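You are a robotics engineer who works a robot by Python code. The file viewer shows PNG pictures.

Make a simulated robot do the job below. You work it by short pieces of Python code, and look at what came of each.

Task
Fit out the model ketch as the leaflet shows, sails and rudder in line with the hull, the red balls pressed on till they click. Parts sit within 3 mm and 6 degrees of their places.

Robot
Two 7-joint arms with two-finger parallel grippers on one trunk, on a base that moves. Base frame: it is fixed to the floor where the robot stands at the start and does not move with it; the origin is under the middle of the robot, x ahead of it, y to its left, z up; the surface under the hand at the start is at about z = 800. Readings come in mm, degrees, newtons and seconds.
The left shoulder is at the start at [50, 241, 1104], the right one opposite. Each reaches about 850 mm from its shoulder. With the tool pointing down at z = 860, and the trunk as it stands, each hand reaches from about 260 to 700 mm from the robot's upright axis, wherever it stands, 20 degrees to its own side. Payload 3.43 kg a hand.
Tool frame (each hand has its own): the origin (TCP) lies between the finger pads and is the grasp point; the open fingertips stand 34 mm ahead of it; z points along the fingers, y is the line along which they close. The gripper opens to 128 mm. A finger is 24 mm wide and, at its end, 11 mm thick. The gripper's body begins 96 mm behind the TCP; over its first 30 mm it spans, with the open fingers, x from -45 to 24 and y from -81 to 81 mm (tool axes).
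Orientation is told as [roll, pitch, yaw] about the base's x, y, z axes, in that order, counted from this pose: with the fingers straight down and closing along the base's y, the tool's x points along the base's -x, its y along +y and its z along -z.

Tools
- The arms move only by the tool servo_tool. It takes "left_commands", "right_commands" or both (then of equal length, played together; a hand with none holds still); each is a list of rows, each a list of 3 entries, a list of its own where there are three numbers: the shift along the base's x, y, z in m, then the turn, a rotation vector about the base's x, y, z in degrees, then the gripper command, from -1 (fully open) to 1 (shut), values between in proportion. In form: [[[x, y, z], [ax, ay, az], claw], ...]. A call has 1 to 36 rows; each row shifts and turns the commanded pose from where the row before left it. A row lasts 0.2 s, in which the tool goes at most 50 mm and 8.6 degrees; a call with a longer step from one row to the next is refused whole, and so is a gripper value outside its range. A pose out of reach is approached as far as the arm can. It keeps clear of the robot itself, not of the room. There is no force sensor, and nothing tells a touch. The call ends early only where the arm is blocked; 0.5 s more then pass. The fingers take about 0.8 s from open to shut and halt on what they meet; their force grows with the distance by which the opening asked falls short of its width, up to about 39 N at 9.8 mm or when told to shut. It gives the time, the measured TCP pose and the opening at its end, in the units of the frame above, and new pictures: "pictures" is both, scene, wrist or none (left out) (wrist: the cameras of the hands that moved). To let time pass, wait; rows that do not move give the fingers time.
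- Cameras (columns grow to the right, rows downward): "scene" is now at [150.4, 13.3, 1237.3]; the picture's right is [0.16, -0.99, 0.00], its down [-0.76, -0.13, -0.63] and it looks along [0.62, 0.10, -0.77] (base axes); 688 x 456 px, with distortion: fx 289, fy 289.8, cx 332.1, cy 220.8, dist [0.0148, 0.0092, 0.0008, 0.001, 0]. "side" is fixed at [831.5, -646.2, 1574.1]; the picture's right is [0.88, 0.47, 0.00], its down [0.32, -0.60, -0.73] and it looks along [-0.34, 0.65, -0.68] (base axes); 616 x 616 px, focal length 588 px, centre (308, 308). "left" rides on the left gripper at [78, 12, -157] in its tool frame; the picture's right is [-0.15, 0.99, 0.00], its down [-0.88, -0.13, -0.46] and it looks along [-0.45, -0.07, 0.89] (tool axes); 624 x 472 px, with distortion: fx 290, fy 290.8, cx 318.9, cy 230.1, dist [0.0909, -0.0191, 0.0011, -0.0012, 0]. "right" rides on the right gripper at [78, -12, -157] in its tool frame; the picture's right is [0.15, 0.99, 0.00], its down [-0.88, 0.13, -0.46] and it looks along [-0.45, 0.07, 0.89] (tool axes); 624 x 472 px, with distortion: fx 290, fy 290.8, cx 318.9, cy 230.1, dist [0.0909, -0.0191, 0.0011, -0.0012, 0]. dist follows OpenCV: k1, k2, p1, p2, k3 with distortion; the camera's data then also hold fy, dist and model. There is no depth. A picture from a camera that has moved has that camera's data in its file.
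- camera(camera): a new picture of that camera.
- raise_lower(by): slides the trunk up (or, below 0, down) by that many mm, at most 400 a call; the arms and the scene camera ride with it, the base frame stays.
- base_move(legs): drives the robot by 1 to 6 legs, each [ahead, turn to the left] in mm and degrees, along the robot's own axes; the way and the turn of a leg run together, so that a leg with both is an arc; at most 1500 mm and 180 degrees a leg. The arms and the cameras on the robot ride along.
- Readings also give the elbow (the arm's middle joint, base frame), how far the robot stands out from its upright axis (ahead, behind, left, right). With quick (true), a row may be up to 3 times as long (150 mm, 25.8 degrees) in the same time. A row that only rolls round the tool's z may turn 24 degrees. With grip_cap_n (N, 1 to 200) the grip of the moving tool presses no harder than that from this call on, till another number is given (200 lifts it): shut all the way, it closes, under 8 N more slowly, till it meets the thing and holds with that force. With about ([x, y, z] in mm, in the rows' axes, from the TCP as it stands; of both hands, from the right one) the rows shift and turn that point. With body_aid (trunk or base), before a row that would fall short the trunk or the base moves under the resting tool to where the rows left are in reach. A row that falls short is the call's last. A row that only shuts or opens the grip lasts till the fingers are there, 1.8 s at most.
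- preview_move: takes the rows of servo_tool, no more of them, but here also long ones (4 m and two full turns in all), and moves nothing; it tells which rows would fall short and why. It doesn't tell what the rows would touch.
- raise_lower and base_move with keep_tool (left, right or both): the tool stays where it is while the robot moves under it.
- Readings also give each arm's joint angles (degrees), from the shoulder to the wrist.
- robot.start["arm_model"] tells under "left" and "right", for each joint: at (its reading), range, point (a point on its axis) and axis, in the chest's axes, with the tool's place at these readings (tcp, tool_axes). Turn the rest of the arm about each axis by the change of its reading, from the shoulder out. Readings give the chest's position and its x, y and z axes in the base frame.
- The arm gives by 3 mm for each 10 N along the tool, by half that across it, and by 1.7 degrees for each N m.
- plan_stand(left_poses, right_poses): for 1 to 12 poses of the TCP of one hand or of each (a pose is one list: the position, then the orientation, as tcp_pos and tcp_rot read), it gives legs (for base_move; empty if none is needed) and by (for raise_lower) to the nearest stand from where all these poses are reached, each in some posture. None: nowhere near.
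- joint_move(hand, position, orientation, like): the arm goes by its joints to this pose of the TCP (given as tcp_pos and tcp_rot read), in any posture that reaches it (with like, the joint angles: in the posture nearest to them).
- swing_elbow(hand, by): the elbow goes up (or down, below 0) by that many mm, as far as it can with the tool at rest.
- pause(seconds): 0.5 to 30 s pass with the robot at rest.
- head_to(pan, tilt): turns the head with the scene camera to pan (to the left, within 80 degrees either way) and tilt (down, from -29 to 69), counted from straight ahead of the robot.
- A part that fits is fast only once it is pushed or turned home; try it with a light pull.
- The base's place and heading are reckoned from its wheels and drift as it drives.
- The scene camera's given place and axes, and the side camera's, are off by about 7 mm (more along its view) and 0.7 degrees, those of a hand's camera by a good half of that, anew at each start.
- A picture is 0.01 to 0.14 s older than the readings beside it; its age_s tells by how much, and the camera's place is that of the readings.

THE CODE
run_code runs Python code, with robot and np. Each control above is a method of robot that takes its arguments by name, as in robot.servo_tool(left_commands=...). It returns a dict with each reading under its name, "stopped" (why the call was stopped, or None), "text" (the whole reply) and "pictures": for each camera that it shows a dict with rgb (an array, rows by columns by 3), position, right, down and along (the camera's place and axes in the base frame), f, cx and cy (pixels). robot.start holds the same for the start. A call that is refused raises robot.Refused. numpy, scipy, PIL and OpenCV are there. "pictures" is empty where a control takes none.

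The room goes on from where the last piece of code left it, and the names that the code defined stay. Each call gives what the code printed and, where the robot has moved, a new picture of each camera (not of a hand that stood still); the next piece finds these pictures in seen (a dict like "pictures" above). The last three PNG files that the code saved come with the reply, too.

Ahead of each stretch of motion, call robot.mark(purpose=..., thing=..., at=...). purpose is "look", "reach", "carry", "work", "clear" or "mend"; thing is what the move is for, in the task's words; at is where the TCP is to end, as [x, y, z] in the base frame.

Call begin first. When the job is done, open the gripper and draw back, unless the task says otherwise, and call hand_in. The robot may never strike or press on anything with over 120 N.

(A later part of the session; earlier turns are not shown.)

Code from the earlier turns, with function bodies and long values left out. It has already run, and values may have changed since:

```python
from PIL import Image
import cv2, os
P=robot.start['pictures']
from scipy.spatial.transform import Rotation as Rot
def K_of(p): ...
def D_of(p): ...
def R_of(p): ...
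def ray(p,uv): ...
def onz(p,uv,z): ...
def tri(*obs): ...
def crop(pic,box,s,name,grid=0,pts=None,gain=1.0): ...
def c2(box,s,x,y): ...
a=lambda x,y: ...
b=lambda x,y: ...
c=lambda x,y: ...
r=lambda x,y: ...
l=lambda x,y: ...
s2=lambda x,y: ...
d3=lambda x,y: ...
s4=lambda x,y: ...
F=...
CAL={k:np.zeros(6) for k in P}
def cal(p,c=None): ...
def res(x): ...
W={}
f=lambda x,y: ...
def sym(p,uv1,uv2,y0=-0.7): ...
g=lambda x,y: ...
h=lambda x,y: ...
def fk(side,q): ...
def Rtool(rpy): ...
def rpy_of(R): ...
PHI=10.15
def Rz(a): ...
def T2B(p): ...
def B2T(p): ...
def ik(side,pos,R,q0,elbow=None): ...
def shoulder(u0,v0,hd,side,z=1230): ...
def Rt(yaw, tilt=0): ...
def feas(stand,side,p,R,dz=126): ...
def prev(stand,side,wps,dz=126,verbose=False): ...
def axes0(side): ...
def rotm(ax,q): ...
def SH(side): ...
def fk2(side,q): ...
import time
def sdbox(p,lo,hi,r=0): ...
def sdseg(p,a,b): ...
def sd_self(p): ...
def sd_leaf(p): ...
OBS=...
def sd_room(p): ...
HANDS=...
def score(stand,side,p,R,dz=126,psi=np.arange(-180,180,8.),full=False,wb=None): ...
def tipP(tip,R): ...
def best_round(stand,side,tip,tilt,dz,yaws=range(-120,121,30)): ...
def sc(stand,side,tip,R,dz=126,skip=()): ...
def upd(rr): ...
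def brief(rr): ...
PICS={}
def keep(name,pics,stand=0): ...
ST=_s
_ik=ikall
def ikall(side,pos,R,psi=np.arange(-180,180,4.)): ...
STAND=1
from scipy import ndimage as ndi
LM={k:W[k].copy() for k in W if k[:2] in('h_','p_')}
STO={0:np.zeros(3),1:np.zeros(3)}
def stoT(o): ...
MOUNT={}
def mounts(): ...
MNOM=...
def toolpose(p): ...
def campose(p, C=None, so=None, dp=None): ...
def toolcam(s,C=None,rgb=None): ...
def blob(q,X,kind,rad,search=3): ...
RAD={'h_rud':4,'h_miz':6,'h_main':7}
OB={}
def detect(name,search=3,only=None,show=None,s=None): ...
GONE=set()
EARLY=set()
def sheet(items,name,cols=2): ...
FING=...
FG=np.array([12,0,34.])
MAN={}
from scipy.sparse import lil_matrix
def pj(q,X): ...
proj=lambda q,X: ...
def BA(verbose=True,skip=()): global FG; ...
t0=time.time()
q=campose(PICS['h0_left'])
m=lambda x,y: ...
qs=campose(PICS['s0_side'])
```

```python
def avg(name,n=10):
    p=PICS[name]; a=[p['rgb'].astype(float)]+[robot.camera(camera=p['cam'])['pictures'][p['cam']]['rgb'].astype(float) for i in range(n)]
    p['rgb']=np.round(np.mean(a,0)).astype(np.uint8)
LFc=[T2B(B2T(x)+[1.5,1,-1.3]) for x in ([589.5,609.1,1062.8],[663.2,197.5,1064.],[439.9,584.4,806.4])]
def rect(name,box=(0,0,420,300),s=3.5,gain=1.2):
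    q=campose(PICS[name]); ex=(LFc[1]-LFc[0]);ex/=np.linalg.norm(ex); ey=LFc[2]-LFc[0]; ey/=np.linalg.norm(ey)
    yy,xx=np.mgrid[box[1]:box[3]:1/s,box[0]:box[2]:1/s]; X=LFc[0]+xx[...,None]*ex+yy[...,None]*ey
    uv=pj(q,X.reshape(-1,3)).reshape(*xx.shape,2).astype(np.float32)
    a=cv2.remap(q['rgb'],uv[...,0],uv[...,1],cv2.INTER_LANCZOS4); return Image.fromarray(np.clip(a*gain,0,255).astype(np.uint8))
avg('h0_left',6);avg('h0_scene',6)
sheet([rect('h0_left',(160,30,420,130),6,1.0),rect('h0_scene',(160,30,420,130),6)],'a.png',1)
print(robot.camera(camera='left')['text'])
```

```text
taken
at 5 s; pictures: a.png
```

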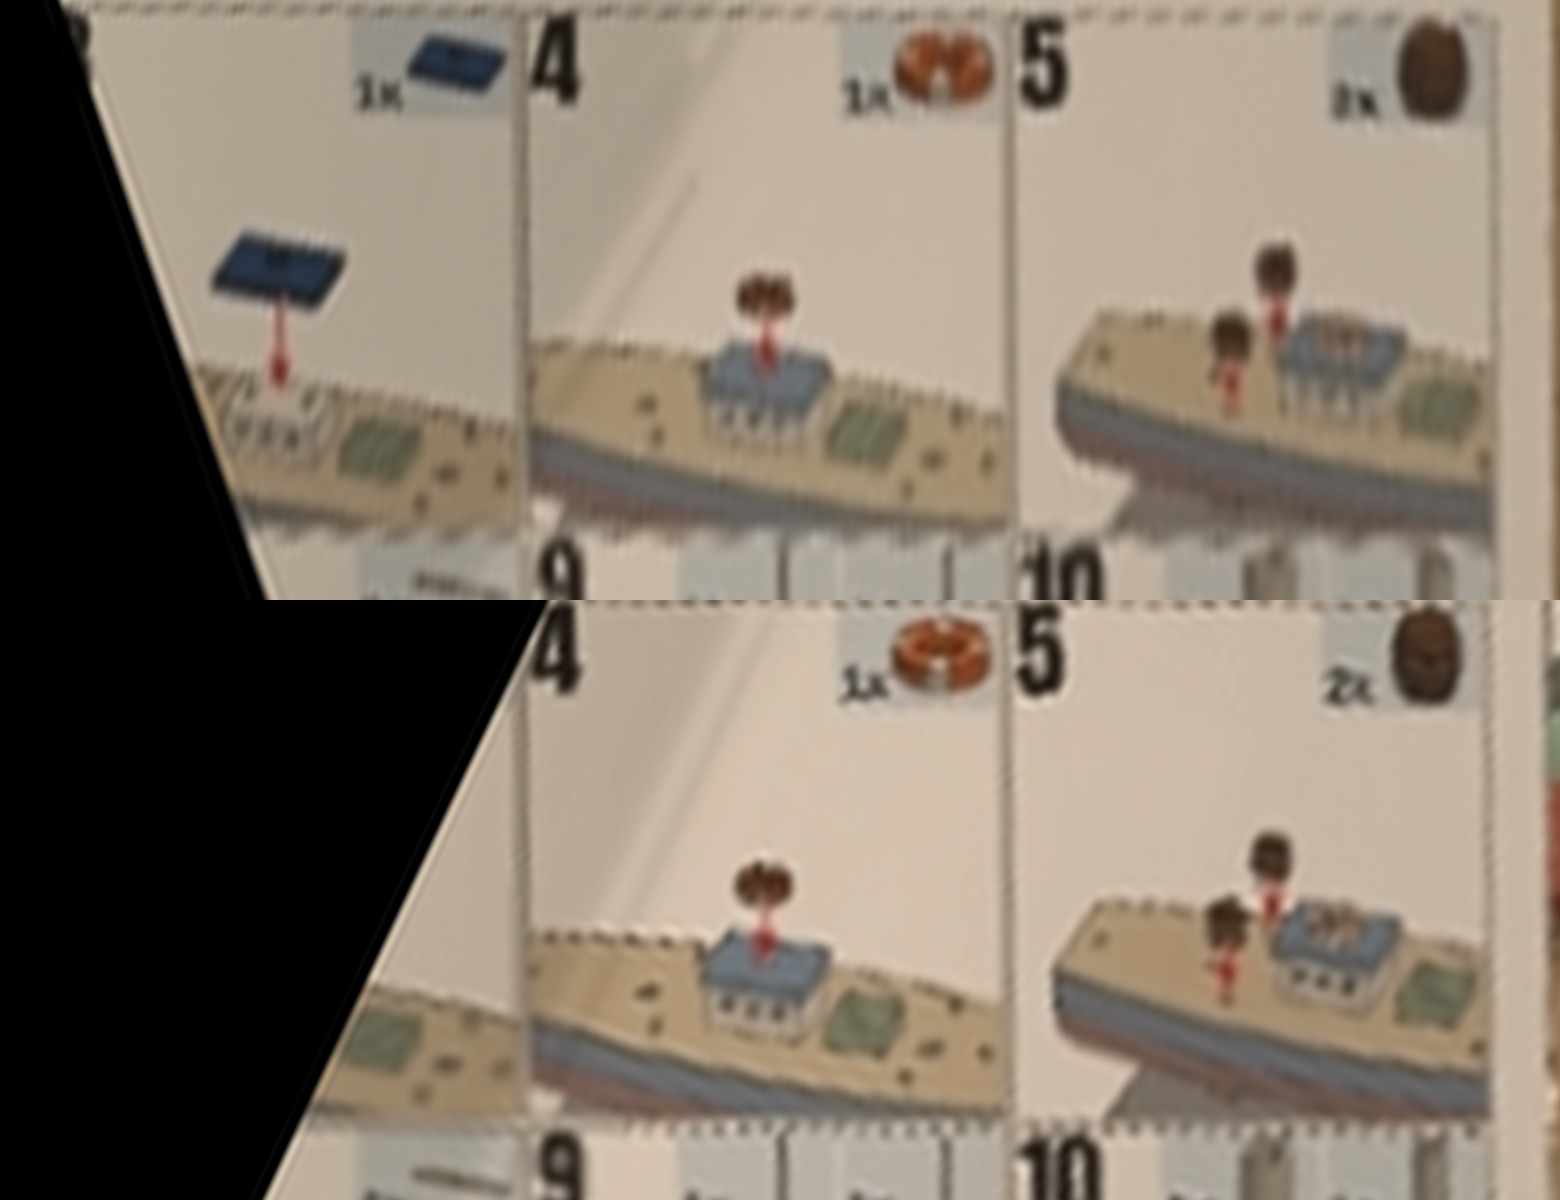

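```python
def W2O(p,R=None):
    Rs,ts=stoT(STO[STAND]); po=Rs.T@(np.array(p,float)-ts); return po if R is None else (po,Rs.T@R)
def O2W(p,R=None):
    Rs,ts=stoT(STO[STAND]); pw=Rs@np.array(p,float)+ts; return pw if R is None else (pw,Rs@R)
def T2O(p,R): return W2O(T2B(p),Rz(PHI)@R)
def O2T(p,R=None):
    if R is None: return B2T(O2W(p))
    pw,Rw=O2W(p,R); return B2T(pw),Rz(-PHI)@Rw
def chest(): return np.array(ST['chest position']),np.array(ST['chest axes']).T
def sols(side,pT,RT,wb=-1,step=6.):
    po,Ro=T2O(pT,RT); c,Rc=chest(); Q,E,w,PS=ikall(side,Rc.T@(po-c),Rc.T@Ro,np.arange(-180,180,step))
    m=(Q[:,1]<90)&(Q[:,5]*wb>0); return Q[m]
def armpts(side,q):
    p,R,e,w=fk2(side,q); c,Rc=chest(); f=lambda x:O2T(Rc@x+c)
    return f(p),f(e),f(w),O2T(p,Rc@R)[1]
def clear(side,q,skip=()):
    p,e,w,R=armpts(side,q); t=np.linspace(0,1,15)[:,None]; fo=e+(w-e)*t; hp=p+HANDS[:,:3]@R.T
    return {k:round(min((f(fo)-48).min(),(f(hp)-HANDS[:,3]).min())) for k,f in OBS.items() if k not in skip}
for pT in [(770,350,1180),(819,432,1050),(819,432,950),(819,432,838)]:
    print(pT)
    for q in sols('left',pT,Rt(7))[:30]: print('  ',q,armpts('left',q)[1],clear('left',q)['leaf'])
```

```text
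(770, 350, 1180)
   [ 167.3   78.7 -145.6   67.9   92.7 -113.9   21. ] [ 499.3  396.7 1293.7] 221
(819, 432, 1050)
   [  52.3   69.2   -0.9   46.3   40.  -114.5   -7. ] [ 551.2  351.8 1175.4] 105
   [  52.8   71.5   -6.9   46.3   46.3 -112.9   -5.1] [ 546.6  358.7 1182. ] 111
   [  54.2   73.8  -13.8   46.3   52.4 -111.1   -3.4] [ 542.3  364.9 1189.5] 117
   [  56.9   76.   -22.    46.3   58.4 -109.1   -2. ] [ 538.3  370.3 1197.7] 123
   [  61.6   78.1  -32.1   46.3   64.3 -107.    -0.8] [ 534.7  374.9 1206.6] 129
   [  69.2   79.9  -45.1   46.3   70.1 -104.8    0.2] [ 531.5  378.7 1216. ] 132
   [  80.6   81.3  -61.9   46.3   75.7 -102.5    0.9] [ 528.8  381.5 1225.9] 132
   [  95.9   82.   -82.5   46.3   81.3 -100.2    1.4] [ 526.6  383.4 1236.1] 132
   [ 112.4   81.9 -104.4   46.3   86.9  -97.8    1.6] [ 524.8  384.4 1246.5] 132
   [ 126.6   80.9 -124.    46.3   92.4  -95.4    1.7] [ 523.6  384.3 1257.1] 132
   [ 136.7   79.4 -139.5   46.3   97.9  -93.     1.4] [ 522.9  383.3 1267.6] 132
(819, 432, 950)
   [  30.9   69.8   -0.2   47.2   55.  -100.    -2.5] [ 528.3  366.8 1145.3] 48
   [ 31.3  72.1  -6.1  47.2  60.7 -97.9  -1.2] [ 526.   372.3 1154.4] 48
   [ 32.6  74.5 -12.9  47.2  66.3 -95.7  -0.1] [ 524.3  377.  1164.1] 48
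   [ 35.4  76.7 -21.1  47.2  71.9 -93.4   0.8] [ 523.   380.7 1174.2] 48
   [ 40.4  78.9 -31.4  47.2  77.4 -91.1   1.4] [ 522.3  383.5 1184.6] 48
   [ 48.6  80.7 -45.1  47.2  82.9 -88.7   1.9] [ 522.1  385.4 1195.3] 48
   [ 61.5  82.1 -63.3  47.2  88.3 -86.3   2. ] [ 522.5  386.3 1206.1] 48
   [ 78.8  82.7 -86.   47.2  93.8 -83.8   2. ] [ 523.5  386.1 1216.9] 48
   [  97.    82.4 -109.5   47.2   99.4  -81.4    1.7] [ 525.   385.  1227.6] 48
   [ 111.5   81.2 -129.4   47.2  104.9  -79.     1.2] [ 527.   382.9 1238.1] 48
   [ 121.1   79.5 -144.5   47.2  110.6  -76.7    0.4] [ 529.5  379.9 1248.2] 48
(819, 432, 838)
   [ 29.4  61.6  -1.9  35.1  51.6 -85.9  -7.6] [ 534.2  341.7 1107.7] -21
   [ 29.7  63.3  -7.9  35.1  57.2 -84.4  -6.5] [ 533.7  346.1 1113.9] -19
   [ 30.5  65.1 -14.3  35.1  62.8 -82.8  -5.6] [ 533.5  350.  1120.5] -16
   [ 31.8  66.8 -21.3  35.1  68.4 -81.2  -4.8] [ 533.8  353.3 1127.4] -14
   [ 33.8  68.4 -28.8  35.1  74.1 -79.4  -4.2] [ 534.5  355.9 1134.5] -11
   [ 36.5  69.9 -37.1  35.1  79.7 -77.6  -3.8] [ 535.6  357.9 1141.8] -8
   [ 40.1  71.2 -46.2  35.1  85.3 -75.8  -3.6] [ 537.2  359.2 1149.2] -4
   [ 44.5  72.3 -56.1  35.1  91.  -74.   -3.5] [ 539.1  359.8 1156.6] -1
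   [ 49.8  73.2 -66.9  35.1  96.8 -72.1  -3.6] [ 541.4  359.7 1163.8] 2
   [ 55.8  73.7 -78.4  35.1 102.6 -70.3  -4. ] [ 544.   358.9 1171. ] 5
   [ 62.1  73.9 -90.2  35.1 108.5 -68.5  -4.5] [ 546.9  357.4 1177.9] 9
   [  68.5   73.7 -102.    35.1  114.5  -66.8   -5.2] [ 550.1  355.2 1184.4] 12
   [  74.5   73.2 -113.5   35.1  120.6  -65.2   -6.1] [ 553.6  352.4 1190.6] 15
   [  79.7   72.3 -124.2   35.1  126.8  -63.7   -7.3] [ 557.3  348.9 1196.3] 18
   [  84.1   71.2 -134.1   35.1  133.1  -62.3   -8.6] [ 561.1  344.9 1201.6] 20
   [  87.7   69.8 -143.2   35.1  139.5  -61.   -10.1] [ 565.   340.3 1206.2] 23
at 5 s; pictures: none, as the robot has not moved
```

```python
pT=(825,420,1165);RT=Rt(7,15)
Q=sols('left',pT,RT,step=3.); print(Q)
q=Q[np.argmin(np.abs(Q[:,2]+125))]; q0=np.array(ST['left_joint angles'])
for t in np.linspace(0,1,9): qq=q0+(q-q0)*t; print(armpts('left',qq)[0],armpts('left',qq)[1],min(clear('left',qq).values()))
po,Ro=T2O(pT,RT); print(po,rpy_of(Ro),q)
```

```text
[[  58.1   79.3   -8.4   62.4   54.2 -114.3    3.4]
 [  59.7   80.8  -12.5   62.4   57.2 -113.     4.4]
 [  62.5   82.3  -17.8   62.4   60.  -111.6    5.3]
 [  67.1   83.7  -25.    62.4   62.9 -110.2    6.1]
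 [  75.    85.1  -35.4   62.4   65.7 -108.8    6.8]
 [  88.8   86.2  -51.8   62.4   68.4 -107.3    7.4]
 [ 111.8   86.9  -77.3   62.4   71.1 -105.9    8. ]
 [ 139.6   86.8 -107.7   62.4   73.8 -104.4    8.5]
 [ 160.9   86.  -131.5   62.4   76.5 -102.8    8.9]]
[ 640.7   57.  1288.2] [ 479.   299.2 1449. ] 317
[ 682.2  179.  1321.8] [ 425.9  363.4 1429.1] 346
[ 694.9  294.9 1310.6] [ 390.3  413.1 1382. ] 326
[ 701.2  375.2 1258.4] [ 378.9  443.2 1322.2] 265
[ 716.6  408.8 1191. ] [ 391.4  453.1 1266.2] 191
[ 743.8  406.8 1136.6] [ 420.9  446.8 1228. ] 137
[ 777.2  392.9 1112.4] [ 456.2  431.6 1215.2] 130
[ 808.   391.6 1123.3] [ 484.7  415.7 1227.5] 162
[ 825.  420. 1165.] [ 496.2  406.1 1257.2] 209
[ 737.1  557.6 1165. ] [ -0.  -15.   17.1] [ 160.9   86.  -131.5   62.4   76.5 -102.8    8.9]
at 5 s; pictures: none, as the robot has not moved
```

```python
q=Q[7]
robot.mark(purpose='reach',thing='green hatch',at=[727,569,838])
rr=upd(robot.joint_move(hand='left',position=po.tolist(),orientation=rpy_of(Ro).tolist(),like=q.tolist())); brief(rr); print(rr['stopped'])
CMD={'left':(po.copy(),Ro.copy()),'right':(np.array(ST['right_tcp_pos']),Rtool(ST['right_tcp_rot']))}
GR={'left':-1.0,'right':-1.0}
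```

```text
time_s: 10.3 | left_tcp_pos: [736.5, 557.1, 1164.8] | left_tcp_rot: [-0.3, -15.0, 16.8] | left_finger_gap: 128.0 | left_joint angles: [110.1, 87.0, -76.1, 62.3, 71.6, -105.4, 7.7] | left_elbow: [422.7, 482.8, 1247.5] | right_tcp_pos: [576.8, -292.2, 1296.1] | right_tcp_rot: [-0.1, -0.1, -20.7] | right_finger_gap: 128.1 | right_joint angles: [123.1, 15.4, -88.7, 56.8, -67.2, 115.1, -133.0] | right_elbow: [329.7, -393.0, 1399.6] | trunk travel left (down, up): [-399.0, 2.0] | robot x, y, heading: [151.0, 0.1, -20.7] | stands out: [549.0, 280.0, 802.0, 367.0] | chest position: [150.2, -0.1, 1229.9] | chest axes: [[0.9351, -0.3545, 0.0001], [0.3545, 0.9351, 0.0], [-0.0001, 0.0001, 1.0]] | head pan, tilt: [9.4, 50.7]
None
at 10 s; pictures: scene, left, side
```

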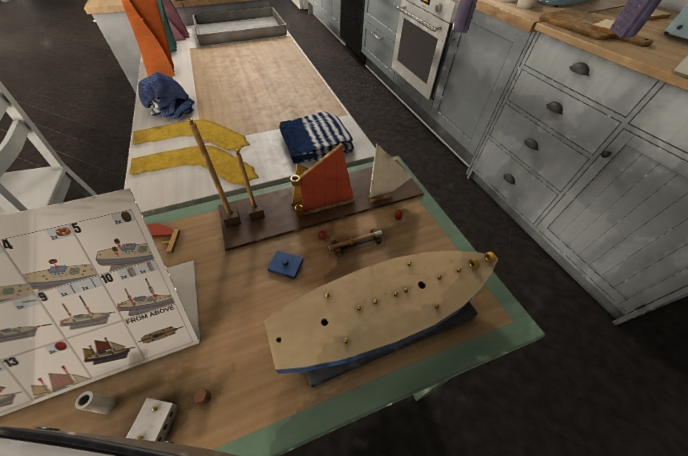

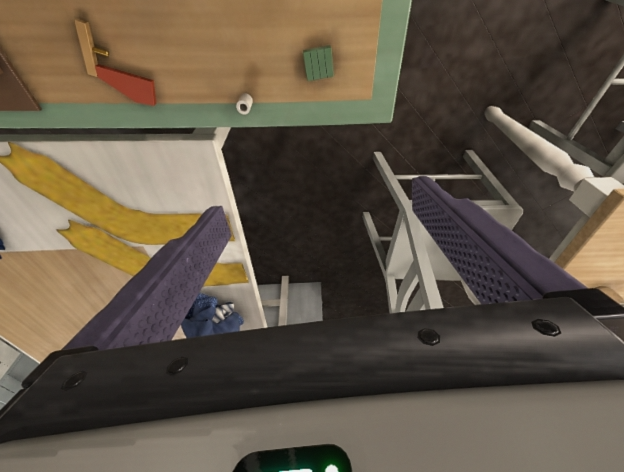

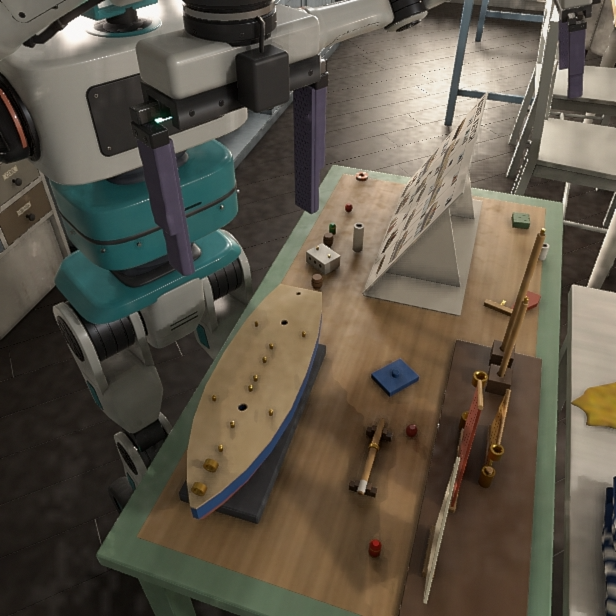

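```python
keep('h1',{k:seen[k] for k in('left',)},1)
from scipy.spatial.transform import Slerp
def gcmd(gap): return float(np.clip(1-gap/64.,-1,1))
def mkrows(side,wps,v=40.,w=7.5,gap=None,n=None,blend=25.,frame='T',gspan=(0,1)):
    P_=[CMD[side][0]];R_=[CMD[side][1]]
    for p,R in wps:
        if frame=='T': p,R=T2O(p,R)
        P_.append(np.array(p,float));R_.append(R)
    P_=np.array(P_); RR=Rot.from_matrix(R_)
    cost=np.array([max(np.linalg.norm(P_[i+1]-P_[i])/v,np.degrees((RR[i+1]*RR[i].inv()).magnitude())/w,1e-3) for i in range(len(P_)-1)])
    s=np.r_[0,np.cumsum(cost)]; L=s[-1]
    ss=np.linspace(0,L,600); pp=np.c_[[np.interp(ss,s,P_[:,i]) for i in range(3)]].T; sl=Slerp(s,RR)
    if len(wps)>1 and blend:
        k=max(1,int(blend/v/L*600)); k=min(k,200)
        ext=np.vstack([2*pp[0]-pp[k:0:-1],pp,2*pp[-1]-pp[-2:-k-2:-1]]); pp=ndi.uniform_filter1d(ext,2*k+1,axis=0)[k:-k]
    N=n or max(1,int(np.ceil(L+(1.2 if L>1.5 else 0))))
    wt=np.ones(N)
    if N>=4: wt[0]=0.5; wt[-1]=0.35; 
    if N>=8: wt[-2]=0.8; wt[1]=0.9
    while not n and L/wt.sum()>1.08: wt=np.insert(wt,N//2,1.); N+=1
    u=np.cumsum(wt)/wt.sum()*L; u[-1]=L
    g0=GR[side]; g1=g0 if gap is None else gcmd(gap)
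    rows=[];pc,Rc_=P_[0],RR[0]
    for j,x in enumerate(u):
        p=np.array([np.interp(x,ss,pp[:,i]) for i in range(3)]); R=sl(min(x,L))
        fr=np.clip(((j+1)/N-gspan[0])/(gspan[1]-gspan[0]),0,1)
        rows.append([((p-pc)/1000).tolist(),(R*Rc_.inv()).as_rotvec(degrees=True).tolist(),float(g0+(g1-g0)*fr)]); pc,Rc_=p,R
    return rows,(P_[-1],R_[-1]),g1
def report(side):
    T=np.array(ST[side+'_tcp_pos']);R=Rtool(ST[side+'_tcp_rot']); q=ST[side+'_joint angles']
    print(side,'t',ST['time_s'],'T',O2T(T),'err',Rz(-PHI)@(T-CMD[side][0]),np.round(Rz(-PHI)@Rot.from_matrix(R@CMD[side][1].T).as_rotvec(degrees=True),2).tolist(),'gap',ST[side+'_finger_gap'],'q',q,'elb',O2T(ST[side+'_elbow']),'chest z',ST['chest position'][2])
def go(side,wps,check=True,cap=None,**kw):
    rows,end,g=mkrows(side,wps,**kw)
    if check and len(rows)<=36:
        pv=robot.preview_move(**{side+'_commands':rows})
        if 'every row is in reach' not in pv['text']: print('NOT MOVED:',pv['text']); return False
    for i in range(0,len(rows),36):
        ex={} if cap is None else {'grip_cap_n':cap}
        rr=upd(robot.servo_tool(**{side+'_commands':rows[i:i+36]},**ex))
        if rr['stopped']:
            print('STOPPED',rr['text']); CMD[side]=(np.array(ST[side+'_tcp_pos']),Rtool(ST[side+'_tcp_rot'])); return False
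    CMD[side]=end; GR[side]=g; report(side); return True
def pv(side,wps,**kw):
    rows,end,g=mkrows(side,wps,**kw); print(len(rows),robot.preview_move(**{side+'_commands':rows[:36]})['text'])
def snap(name,side,n=2):
    p=robot.camera(camera=side)['pictures'][side]; keep(name,{side:p},STAND); avg(name+'_'+side,n) if n else None; return PICS[name+'_'+side]
go('left',[((820,432,1020),Rt(7)),((820,432,915),Rt(7))],gap=70)
print(clear('left',ST['left_joint angles']))
p=snap('h2','left',3); crop(p,(220,110,420,270),7,'a.png',10)
```

```text
left t 12.3 T [819.9 431.  914.7] err [-0.1 -1.  -0.3] [-0.01, 0.1, 0.23] gap 70.1 q [74.3, 80.1, -89.5, 43.7, 98.9, -78.0, 0.7] elb [ 532.3  377.2 1210.2] chest z 1229.9
{'leaf': 33, 'table': 207, 'hull': 478, 'main': 527, 'jib': 712, 'mastL': 364, 'mastS': 426}
at 12 s; pictures: scene, left, side, a.png
```

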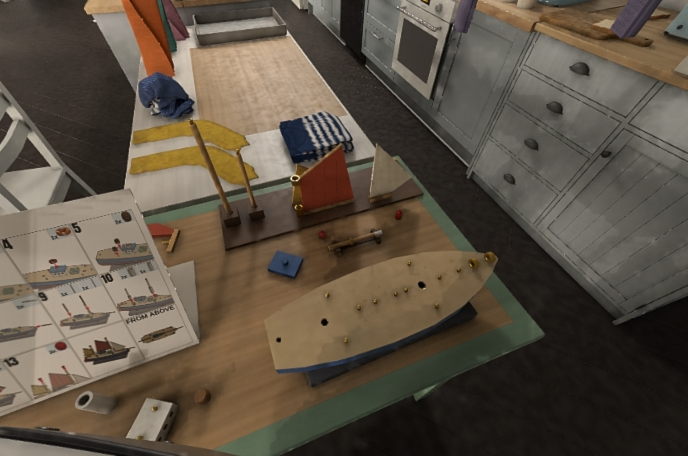

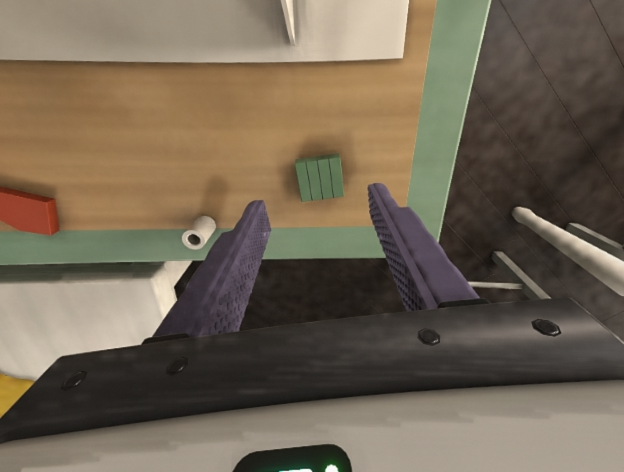

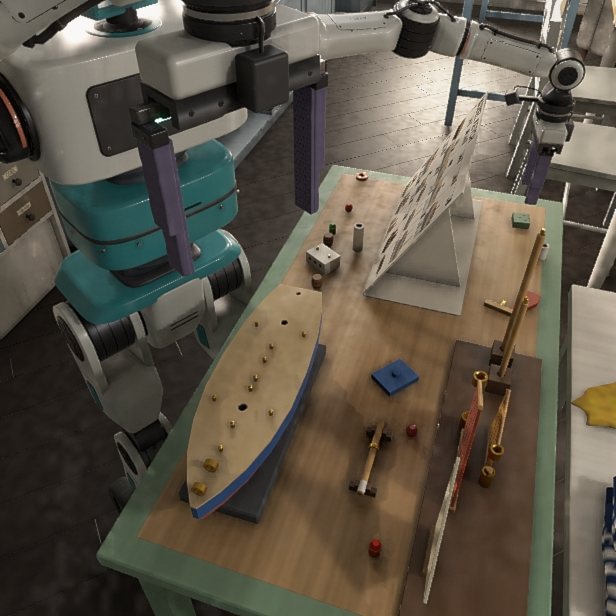

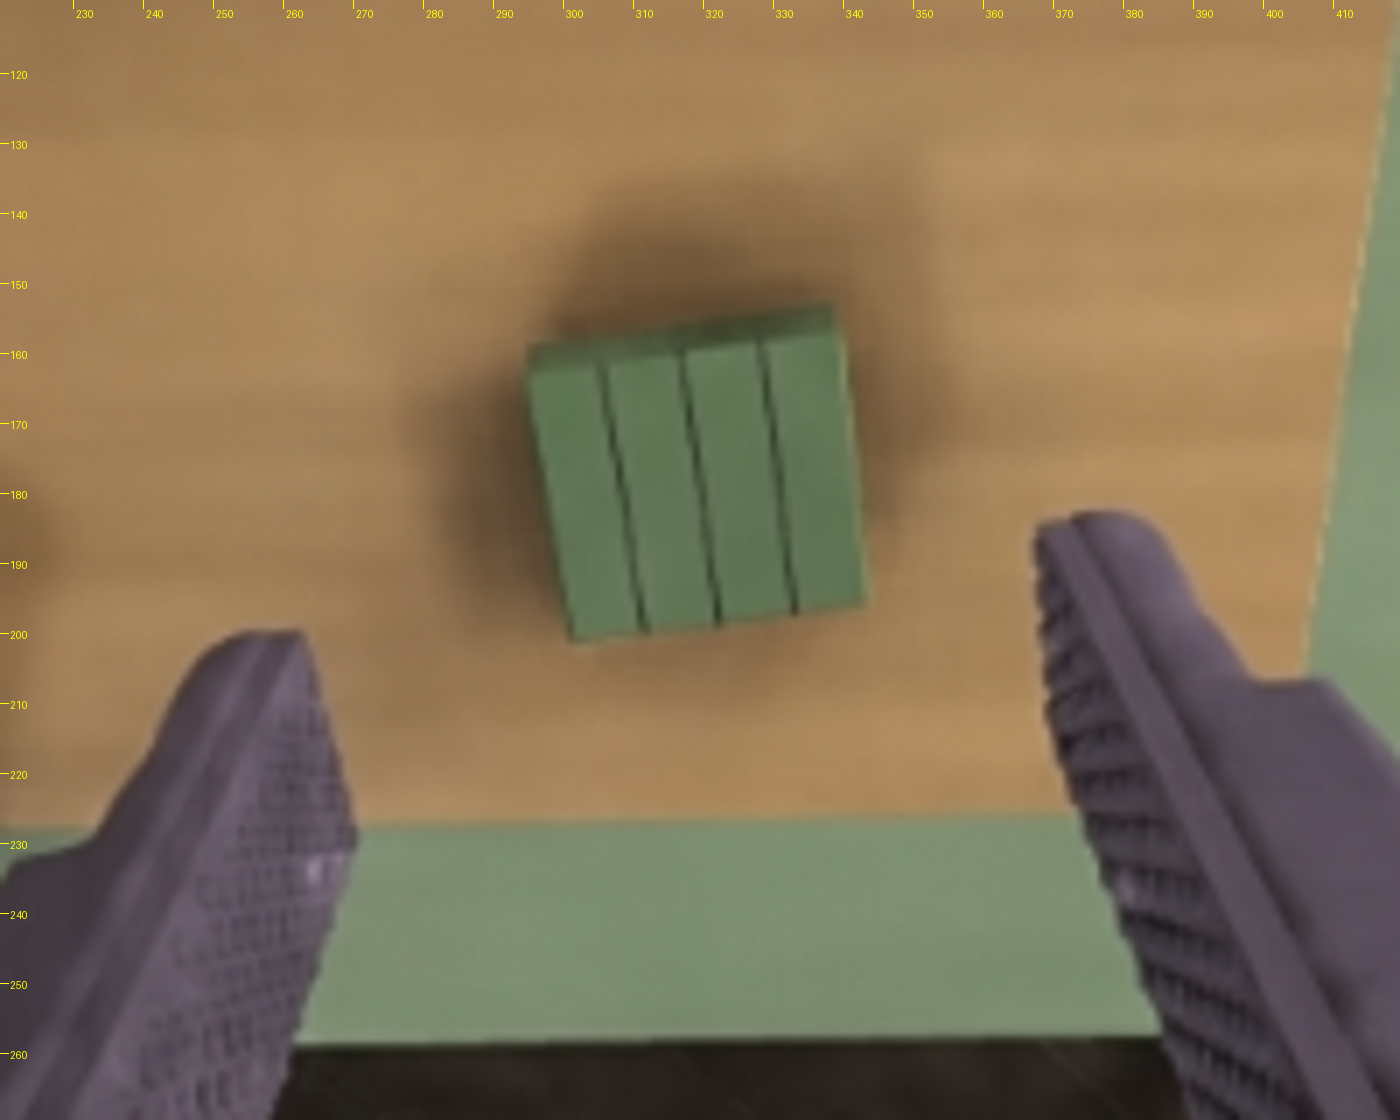

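```python
keep('h2',{'side':seen['side']},1)
qs=campose(PICS['h2_side']); T,R=O2W(*PICS['h2_left']['tp']) if 'tp' in PICS['h2_left'] else O2W(*toolpose(PICS['h2_left']))
crop(PICS['h2_side'],(380,0,616,240),5.5,'a.png',10,proj(qs,[T+R@x for x in np.array([[78,12,-157],[110,12,-157],[0,0,-236],[0,0,0],[0,0,34]])]),gain=1.3)
n_=lambda x,y:c2((220,110),7,x,y)
FING+=[('left',70,(1,-1),n_(303,629)),('left',70,(-1,-1),n_(359,836)),('left',70,(1,1),n_(1034,524))]
crop(PICS['h1_left'],(60,10,340,130),5.5,'b.png',10)
q=campose(PICS['h2_left'])
for uv,uv0 in [(n_(839,333),m(1338,146)),(n_(868,603),m(1411,259)),(n_(571,642),m(1250,396)),(n_(528,373),m(1184,285))]:
    print(B2T(onz(q,uv,816)),B2T(tri((q,uv),(campose(PICS['h0_left']),uv0))[0]))
```

```text
[801.6 450.4 816. ] [801.9 450.7 812.8]
[836.9 454.5 816. ] [836.7 454.5 815.7]
[841.3 415.  816. ] [841.4 414.9 814.9]
[805.5 411.6 816. ] [805.7 411.5 814.6]
at 12 s; pictures: a.png, b.png
```

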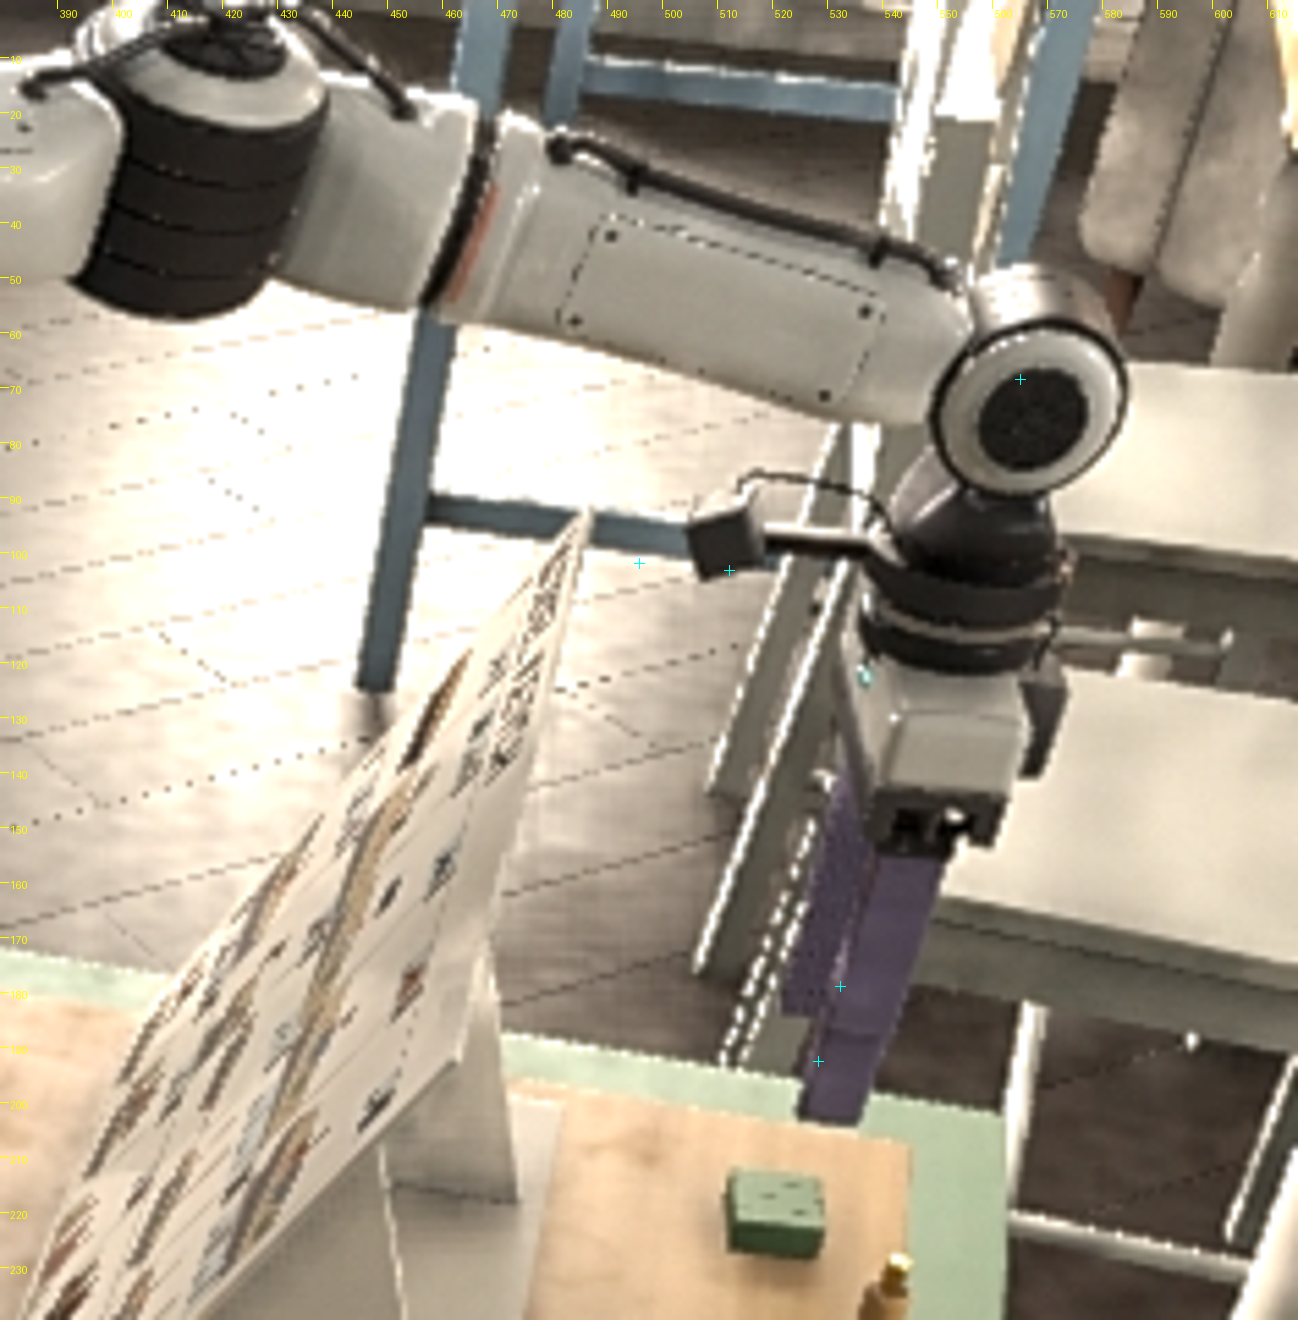

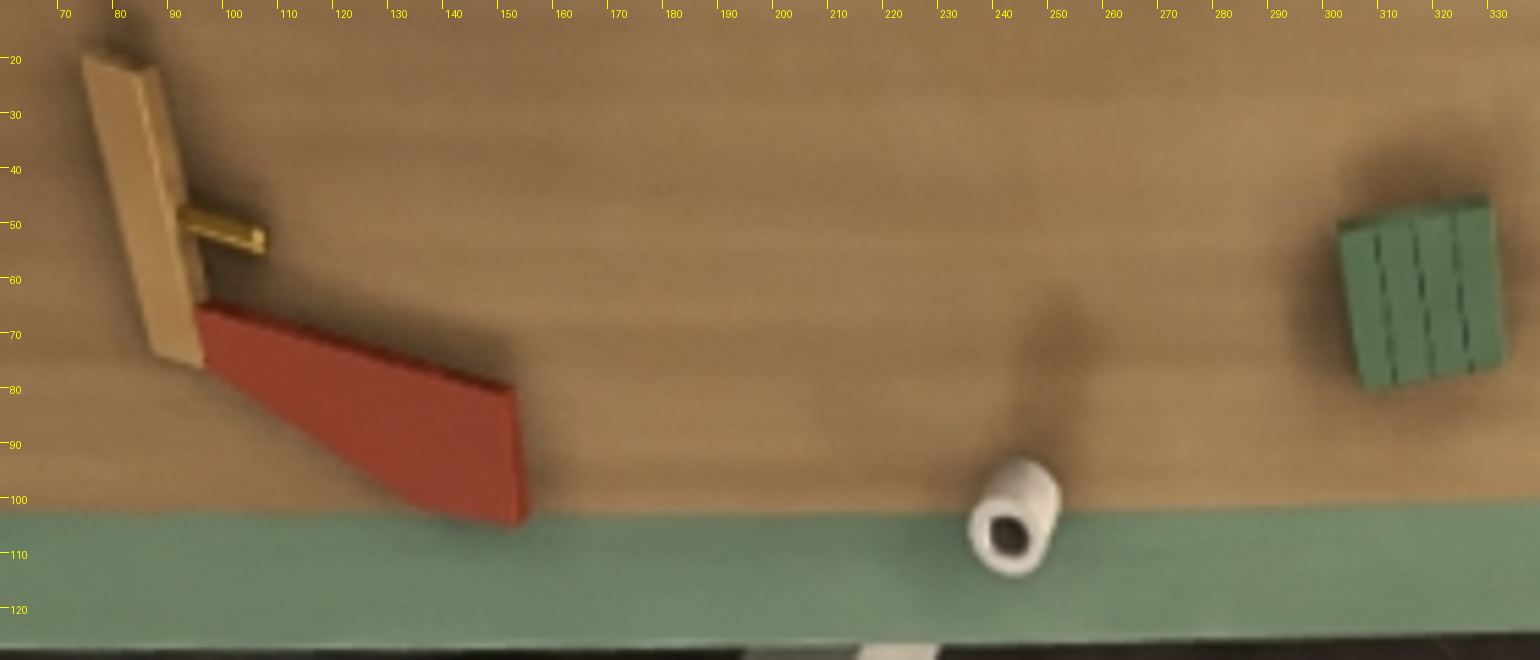

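```python
def grip(side,gap=0,cap=None,rows=1):
    ex={} if cap is None else {'grip_cap_n':cap}
    GR[side]=gcmd(gap); rr=upd(robot.servo_tool(**{side+'_commands':[[[0,0,0],[0,0,0],GR[side]]]*rows},**ex)); report(side)
    if rr['stopped']: print(rr['stopped'])
HANDS[5]=[85,0,-170,22]
if go('left',[((821.3,433.2,837.5),Rt(6.0))],gap=56,v=30):
    print(clear('left',ST['left_joint angles']))
    snap('h3','left',2)
    grip('left',0,cap=20)
    p=snap('h4','left',3); sheet([crop(PICS['h3_left'],(250,150,390,260),6,None,10),crop(p,(250,150,390,260),6,None,10)],'a.png')
```

```text
left t 13.6 T [821.5 431.5 837.6] err [ 0.1 -1.7  0.1] [-0.22, 0.18, -0.07] gap 55.9 q [63.6, 71.6, -94.9, 31.0, 112.6, -68.2, -8.0] elb [ 552.1  346.6 1177.4] chest z 1232.0
{'leaf': 10, 'table': 130, 'hull': 438, 'main': 529, 'jib': 711, 'mastL': 367, 'mastS': 429}
left t 14.9 T [821.7 431.6 837.7] err [ 0.4 -1.6  0.2] [-0.22, 0.18, -0.07] gap 39.8 q [63.6, 71.7, -94.8, 31.0, 112.5, -68.1, -7.9] elb [ 551.7  349.2 1178.1] chest z 1232.0
at 15 s; pictures: scene, left, side, a.png
```

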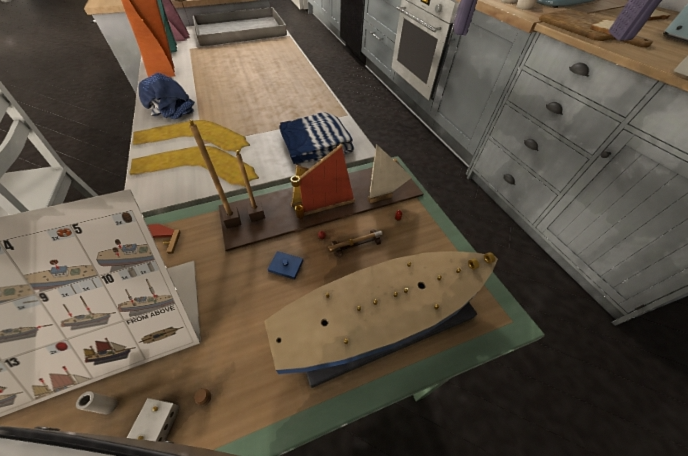

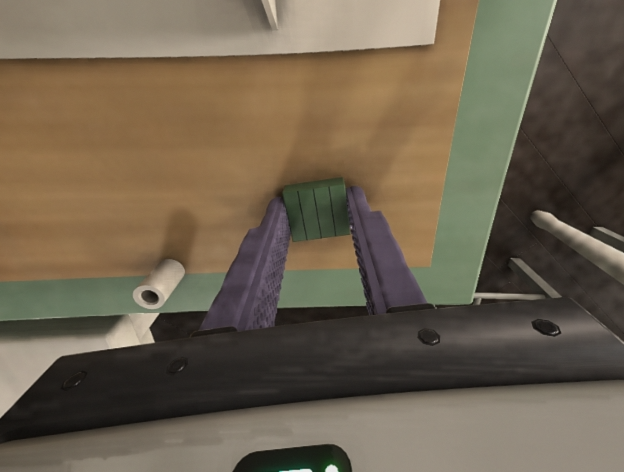

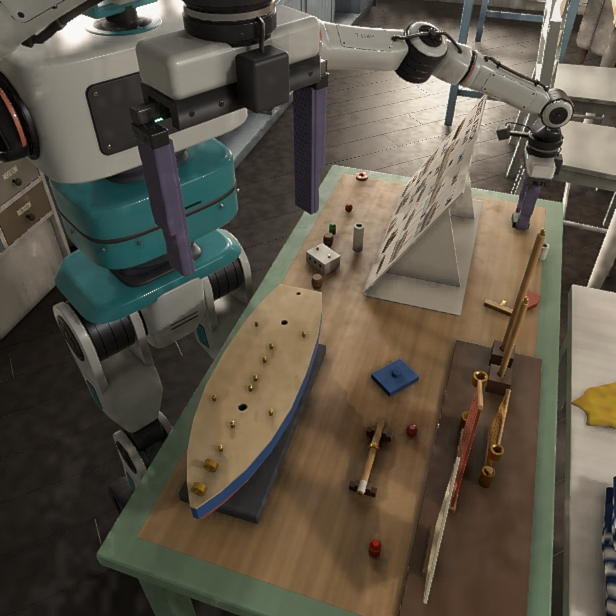

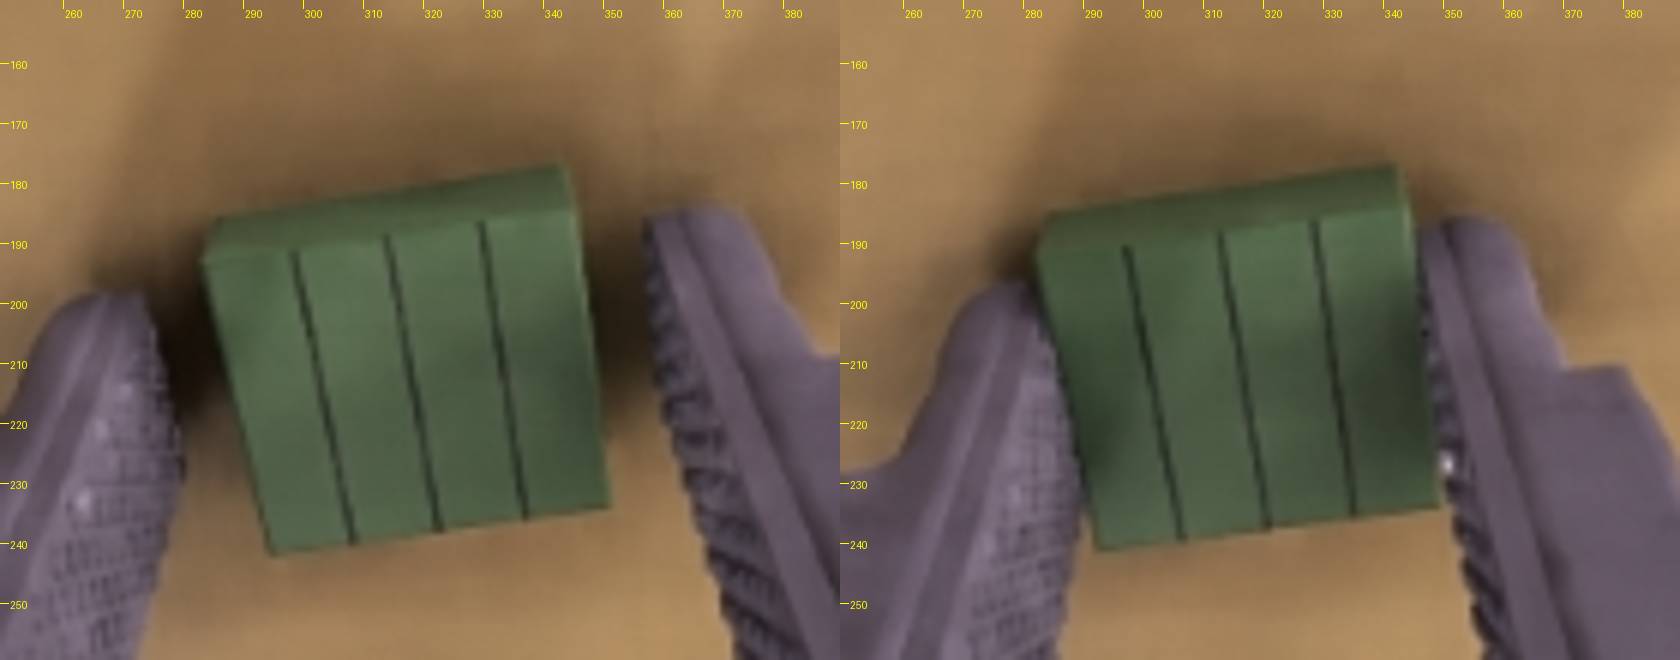

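```python
HY=0.27  # hull yaw in table frame
ZD=LM['h_miz'][2]
tgt=B2T((LM['p_hat1']+LM['p_hat2'])/2); print(tgt)
wps=[((821,433,1020),Rt(6)),((750,350,1135),Rt(3,5)),((620,170,1135),Rt(0,3)),((480,-130,1040),Rt(HY)),((tgt[0],tgt[1],972),Rt(HY))]
robot.mark(purpose='carry',thing='green hatch',at=W2O(T2B([tgt[0],tgt[1],941])).tolist())
pv('left',wps,v=45)
for p_,R_ in wps: Q=sols('left',p_,R_,step=8.); print(p_); print(Q[::2])
```

```text
[ 454.  -278.7  908.8]
26 every row is in reach
(821, 433, 1020)
[[  43.9   71.8   -5.    47.2   51.4 -108.1   -4.3]
 [  50.3   77.9  -25.9   47.2   66.9 -102.5   -0.8]
 [  77.    82.3  -67.    47.2   81.8  -96.2    1. ]
 [ 122.5   81.5 -126.8   47.2   96.5  -89.7    1.1]]
(750, 350, 1135)
[]
(620, 170, 1135)
[]
(480, -130, 1040)
[[  77.4   26.4  -68.3  121.7   88.5 -109.4  124. ]
 [  92.5   29.8  -83.7  121.7   95.8  -95.3  123.5]
 [ 108.3   29.3  -99.7  121.7  103.4  -81.3  121.1]
 [ 123.1   25.3 -114.7  121.7  112.   -67.8  116.7]
 [ 135.8   18.1 -127.6  121.7  123.   -55.2  109.2]
 [ 146.1    8.7 -138.2  121.7  138.3  -44.4   97.2]
 [ 154.5   -2.2 -146.9  121.7  160.   -37.1   78.5]]
(np.float64(453.996767470288), np.float64(-278.6678038264148), 972)
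[[  64.6   -1.5  -67.2   90.9   62.9 -111.6  113. ]
 [  75.3    1.8  -78.6   90.9   75.2 -100.8  117.3]
 [  86.4    2.9  -90.5   90.9   86.4  -89.4  119.2]
 [  97.6    1.6 -102.4   90.9   97.6  -77.8  118.8]
 [ 108.2   -1.9 -113.8   90.9  109.5  -66.6  115.9]
 [ 118.1   -7.3 -124.4   90.9  123.4  -56.2  110.1]
 [ 126.9  -14.5 -134.2   90.9  140.6  -47.6  100.3]
 [ 134.7  -22.9 -143.1   90.9  161.9  -42.    85.9]]
at 15 s; pictures: scene, side
```

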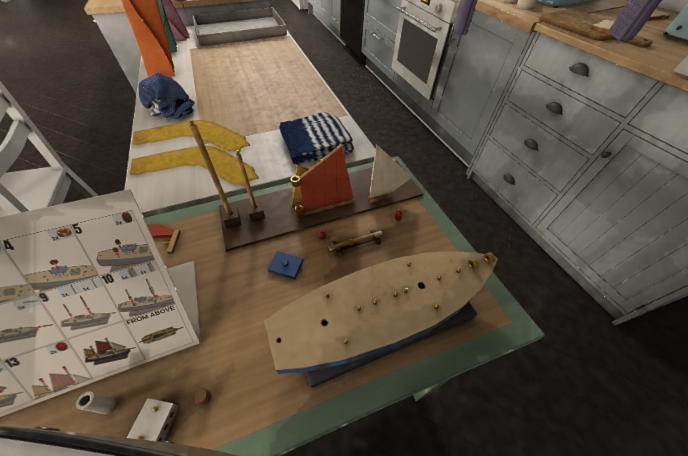

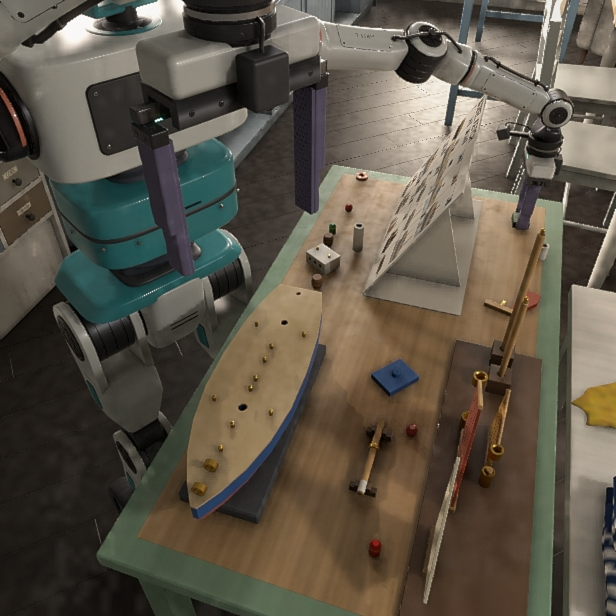

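```python
wps=[((821,433,960),Rt(6)),((815,340,1020),Rt(3)),((790,160,1030),Rt(0)),((725,20,1030),Rt(0)),((520,-190,1010),Rt(HY)),((tgt[0],tgt[1],972),Rt(HY))]
pv('left',wps,v=45)
def simpath(side,wps,skip=(),wb=None,**kw):
    rows,end,g=mkrows(side,wps,**kw); p,R=CMD[side]; q=np.array(ST[side+'_joint angles']); c,Rc=chest(); out=[]
    for r_ in rows:
        p=p+np.array(r_[0])*1000; R=Rot.from_rotvec(r_[1],degrees=True).as_matrix()@R
        Q,E,w,PS=_ik(side,Rc.T@(p-c),Rc.T@R,np.arange(-180,180,1.5))
        if not len(Q): print('no ik',O2T(p)); continue
        q=Q[np.argmin(((Q-q)**2).sum(1))]; cl=clear(side,q,skip); k=min(cl,key=cl.get); out.append((O2T(p),q,k,cl[k]))
    for o in out[::2]+out[-1:]: print(*o)
simpath('left',wps,v=45)
```

```text
23 every row is in reach
[821.2 433.2 860.3] [ 68.2  75.5 -95.6  37.5 108.6 -69.7  -4.3] leaf 28
[821.  431.8 946.1] [ 82.   82.1 -92.3  46.6  96.3 -81.8   1. ] leaf 50
[ 816.8  367.8 1002.1] [ 87.8  84.5 -86.2  62.5  89.1 -91.3  12.7] leaf 95
[ 807.   282.7 1023.2] [ 88.   82.4 -82.6  75.7  88.4 -95.2  26.1] leaf 112
[ 794.5  192.7 1028.2] [ 89.7  76.4 -83.8  84.2  89.3 -95.9  39.2] leaf 109
[ 765.6  107.4 1030. ] [ 89.6  69.6 -83.4  92.2  90.1 -96.2  53.4] mastL 74
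[ 726.2   25.6 1029.7] [ 89.3  60.9 -83.1  98.1  90.6 -96.3  68. ] leaf 68
[ 665.3  -41.1 1024.2] [ 88.3  52.7 -82.7 105.6  90.6 -96.   83.8] leaf 76
[ 601.9 -106.1 1018. ] [ 87.8  41.1 -83.3 108.9  90.2 -95.5  98.6] leaf 122
[ 538.4 -171.1 1011.8] [ 87.6  27.  -84.3 107.   89.3 -95.  111. ] leaf 120
[ 483.5 -239.   989. ] [ 85.9  11.8 -86.9  98.5  86.4 -92.9 117.6] leaf 125
[ 454.  -278.7  972. ] [ 84.7   2.9 -88.6  90.9  84.7 -91.2 119.1] leaf 145
[ 454.  -278.7  972. ] [ 84.7   2.9 -88.6  90.9  84.7 -91.2 119.1] leaf 145
at 15 s; pictures: scene, side
```

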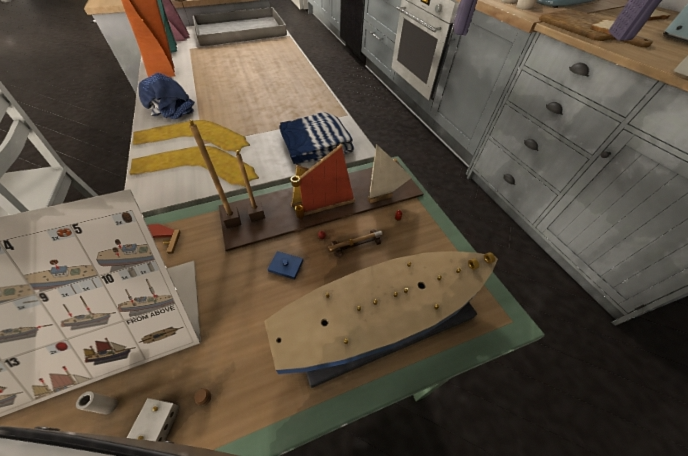

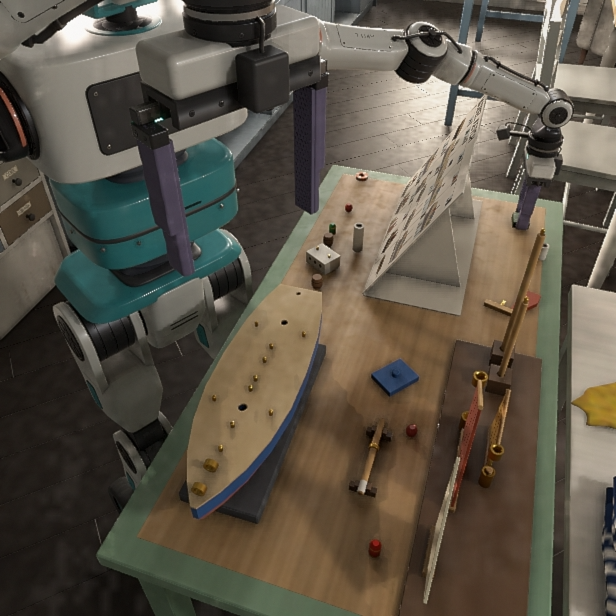

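```python
go('left',wps,v=45)
p=snap('h5','left',3); print(detect('h5_left',search=4))
crop(p,(120,110,520,300),4,'a.png',10,[c for c,s in OB['h5_left'].values()])
```

```text
left t 20.1 T [ 454.6 -279.6  971.2] err [ 0.6 -0.9 -0.8] [-0.1, -0.1, -0.24] gap 39.8 q [89.3, 3.3, -92.6, 91.5, 89.0, -87.3, 119.1] elb [ 582.9   -7.8 1224.1] chest z 1227.7
{'h_miz': [0.1, 2.3], 'p_barN': [0.7, 3.1], 'p_barF': [0.3, 2.1], 'p_cab1': [0.7, 2.9], 'p_cab2': [0.9, 2.5], 'p_lampN': [1.2, 3.1], 'p_jib1': [1.2, 2.5], 'p_jib2': [1.5, 2.7]}
at 20 s; pictures: scene, left, side, a.png
```

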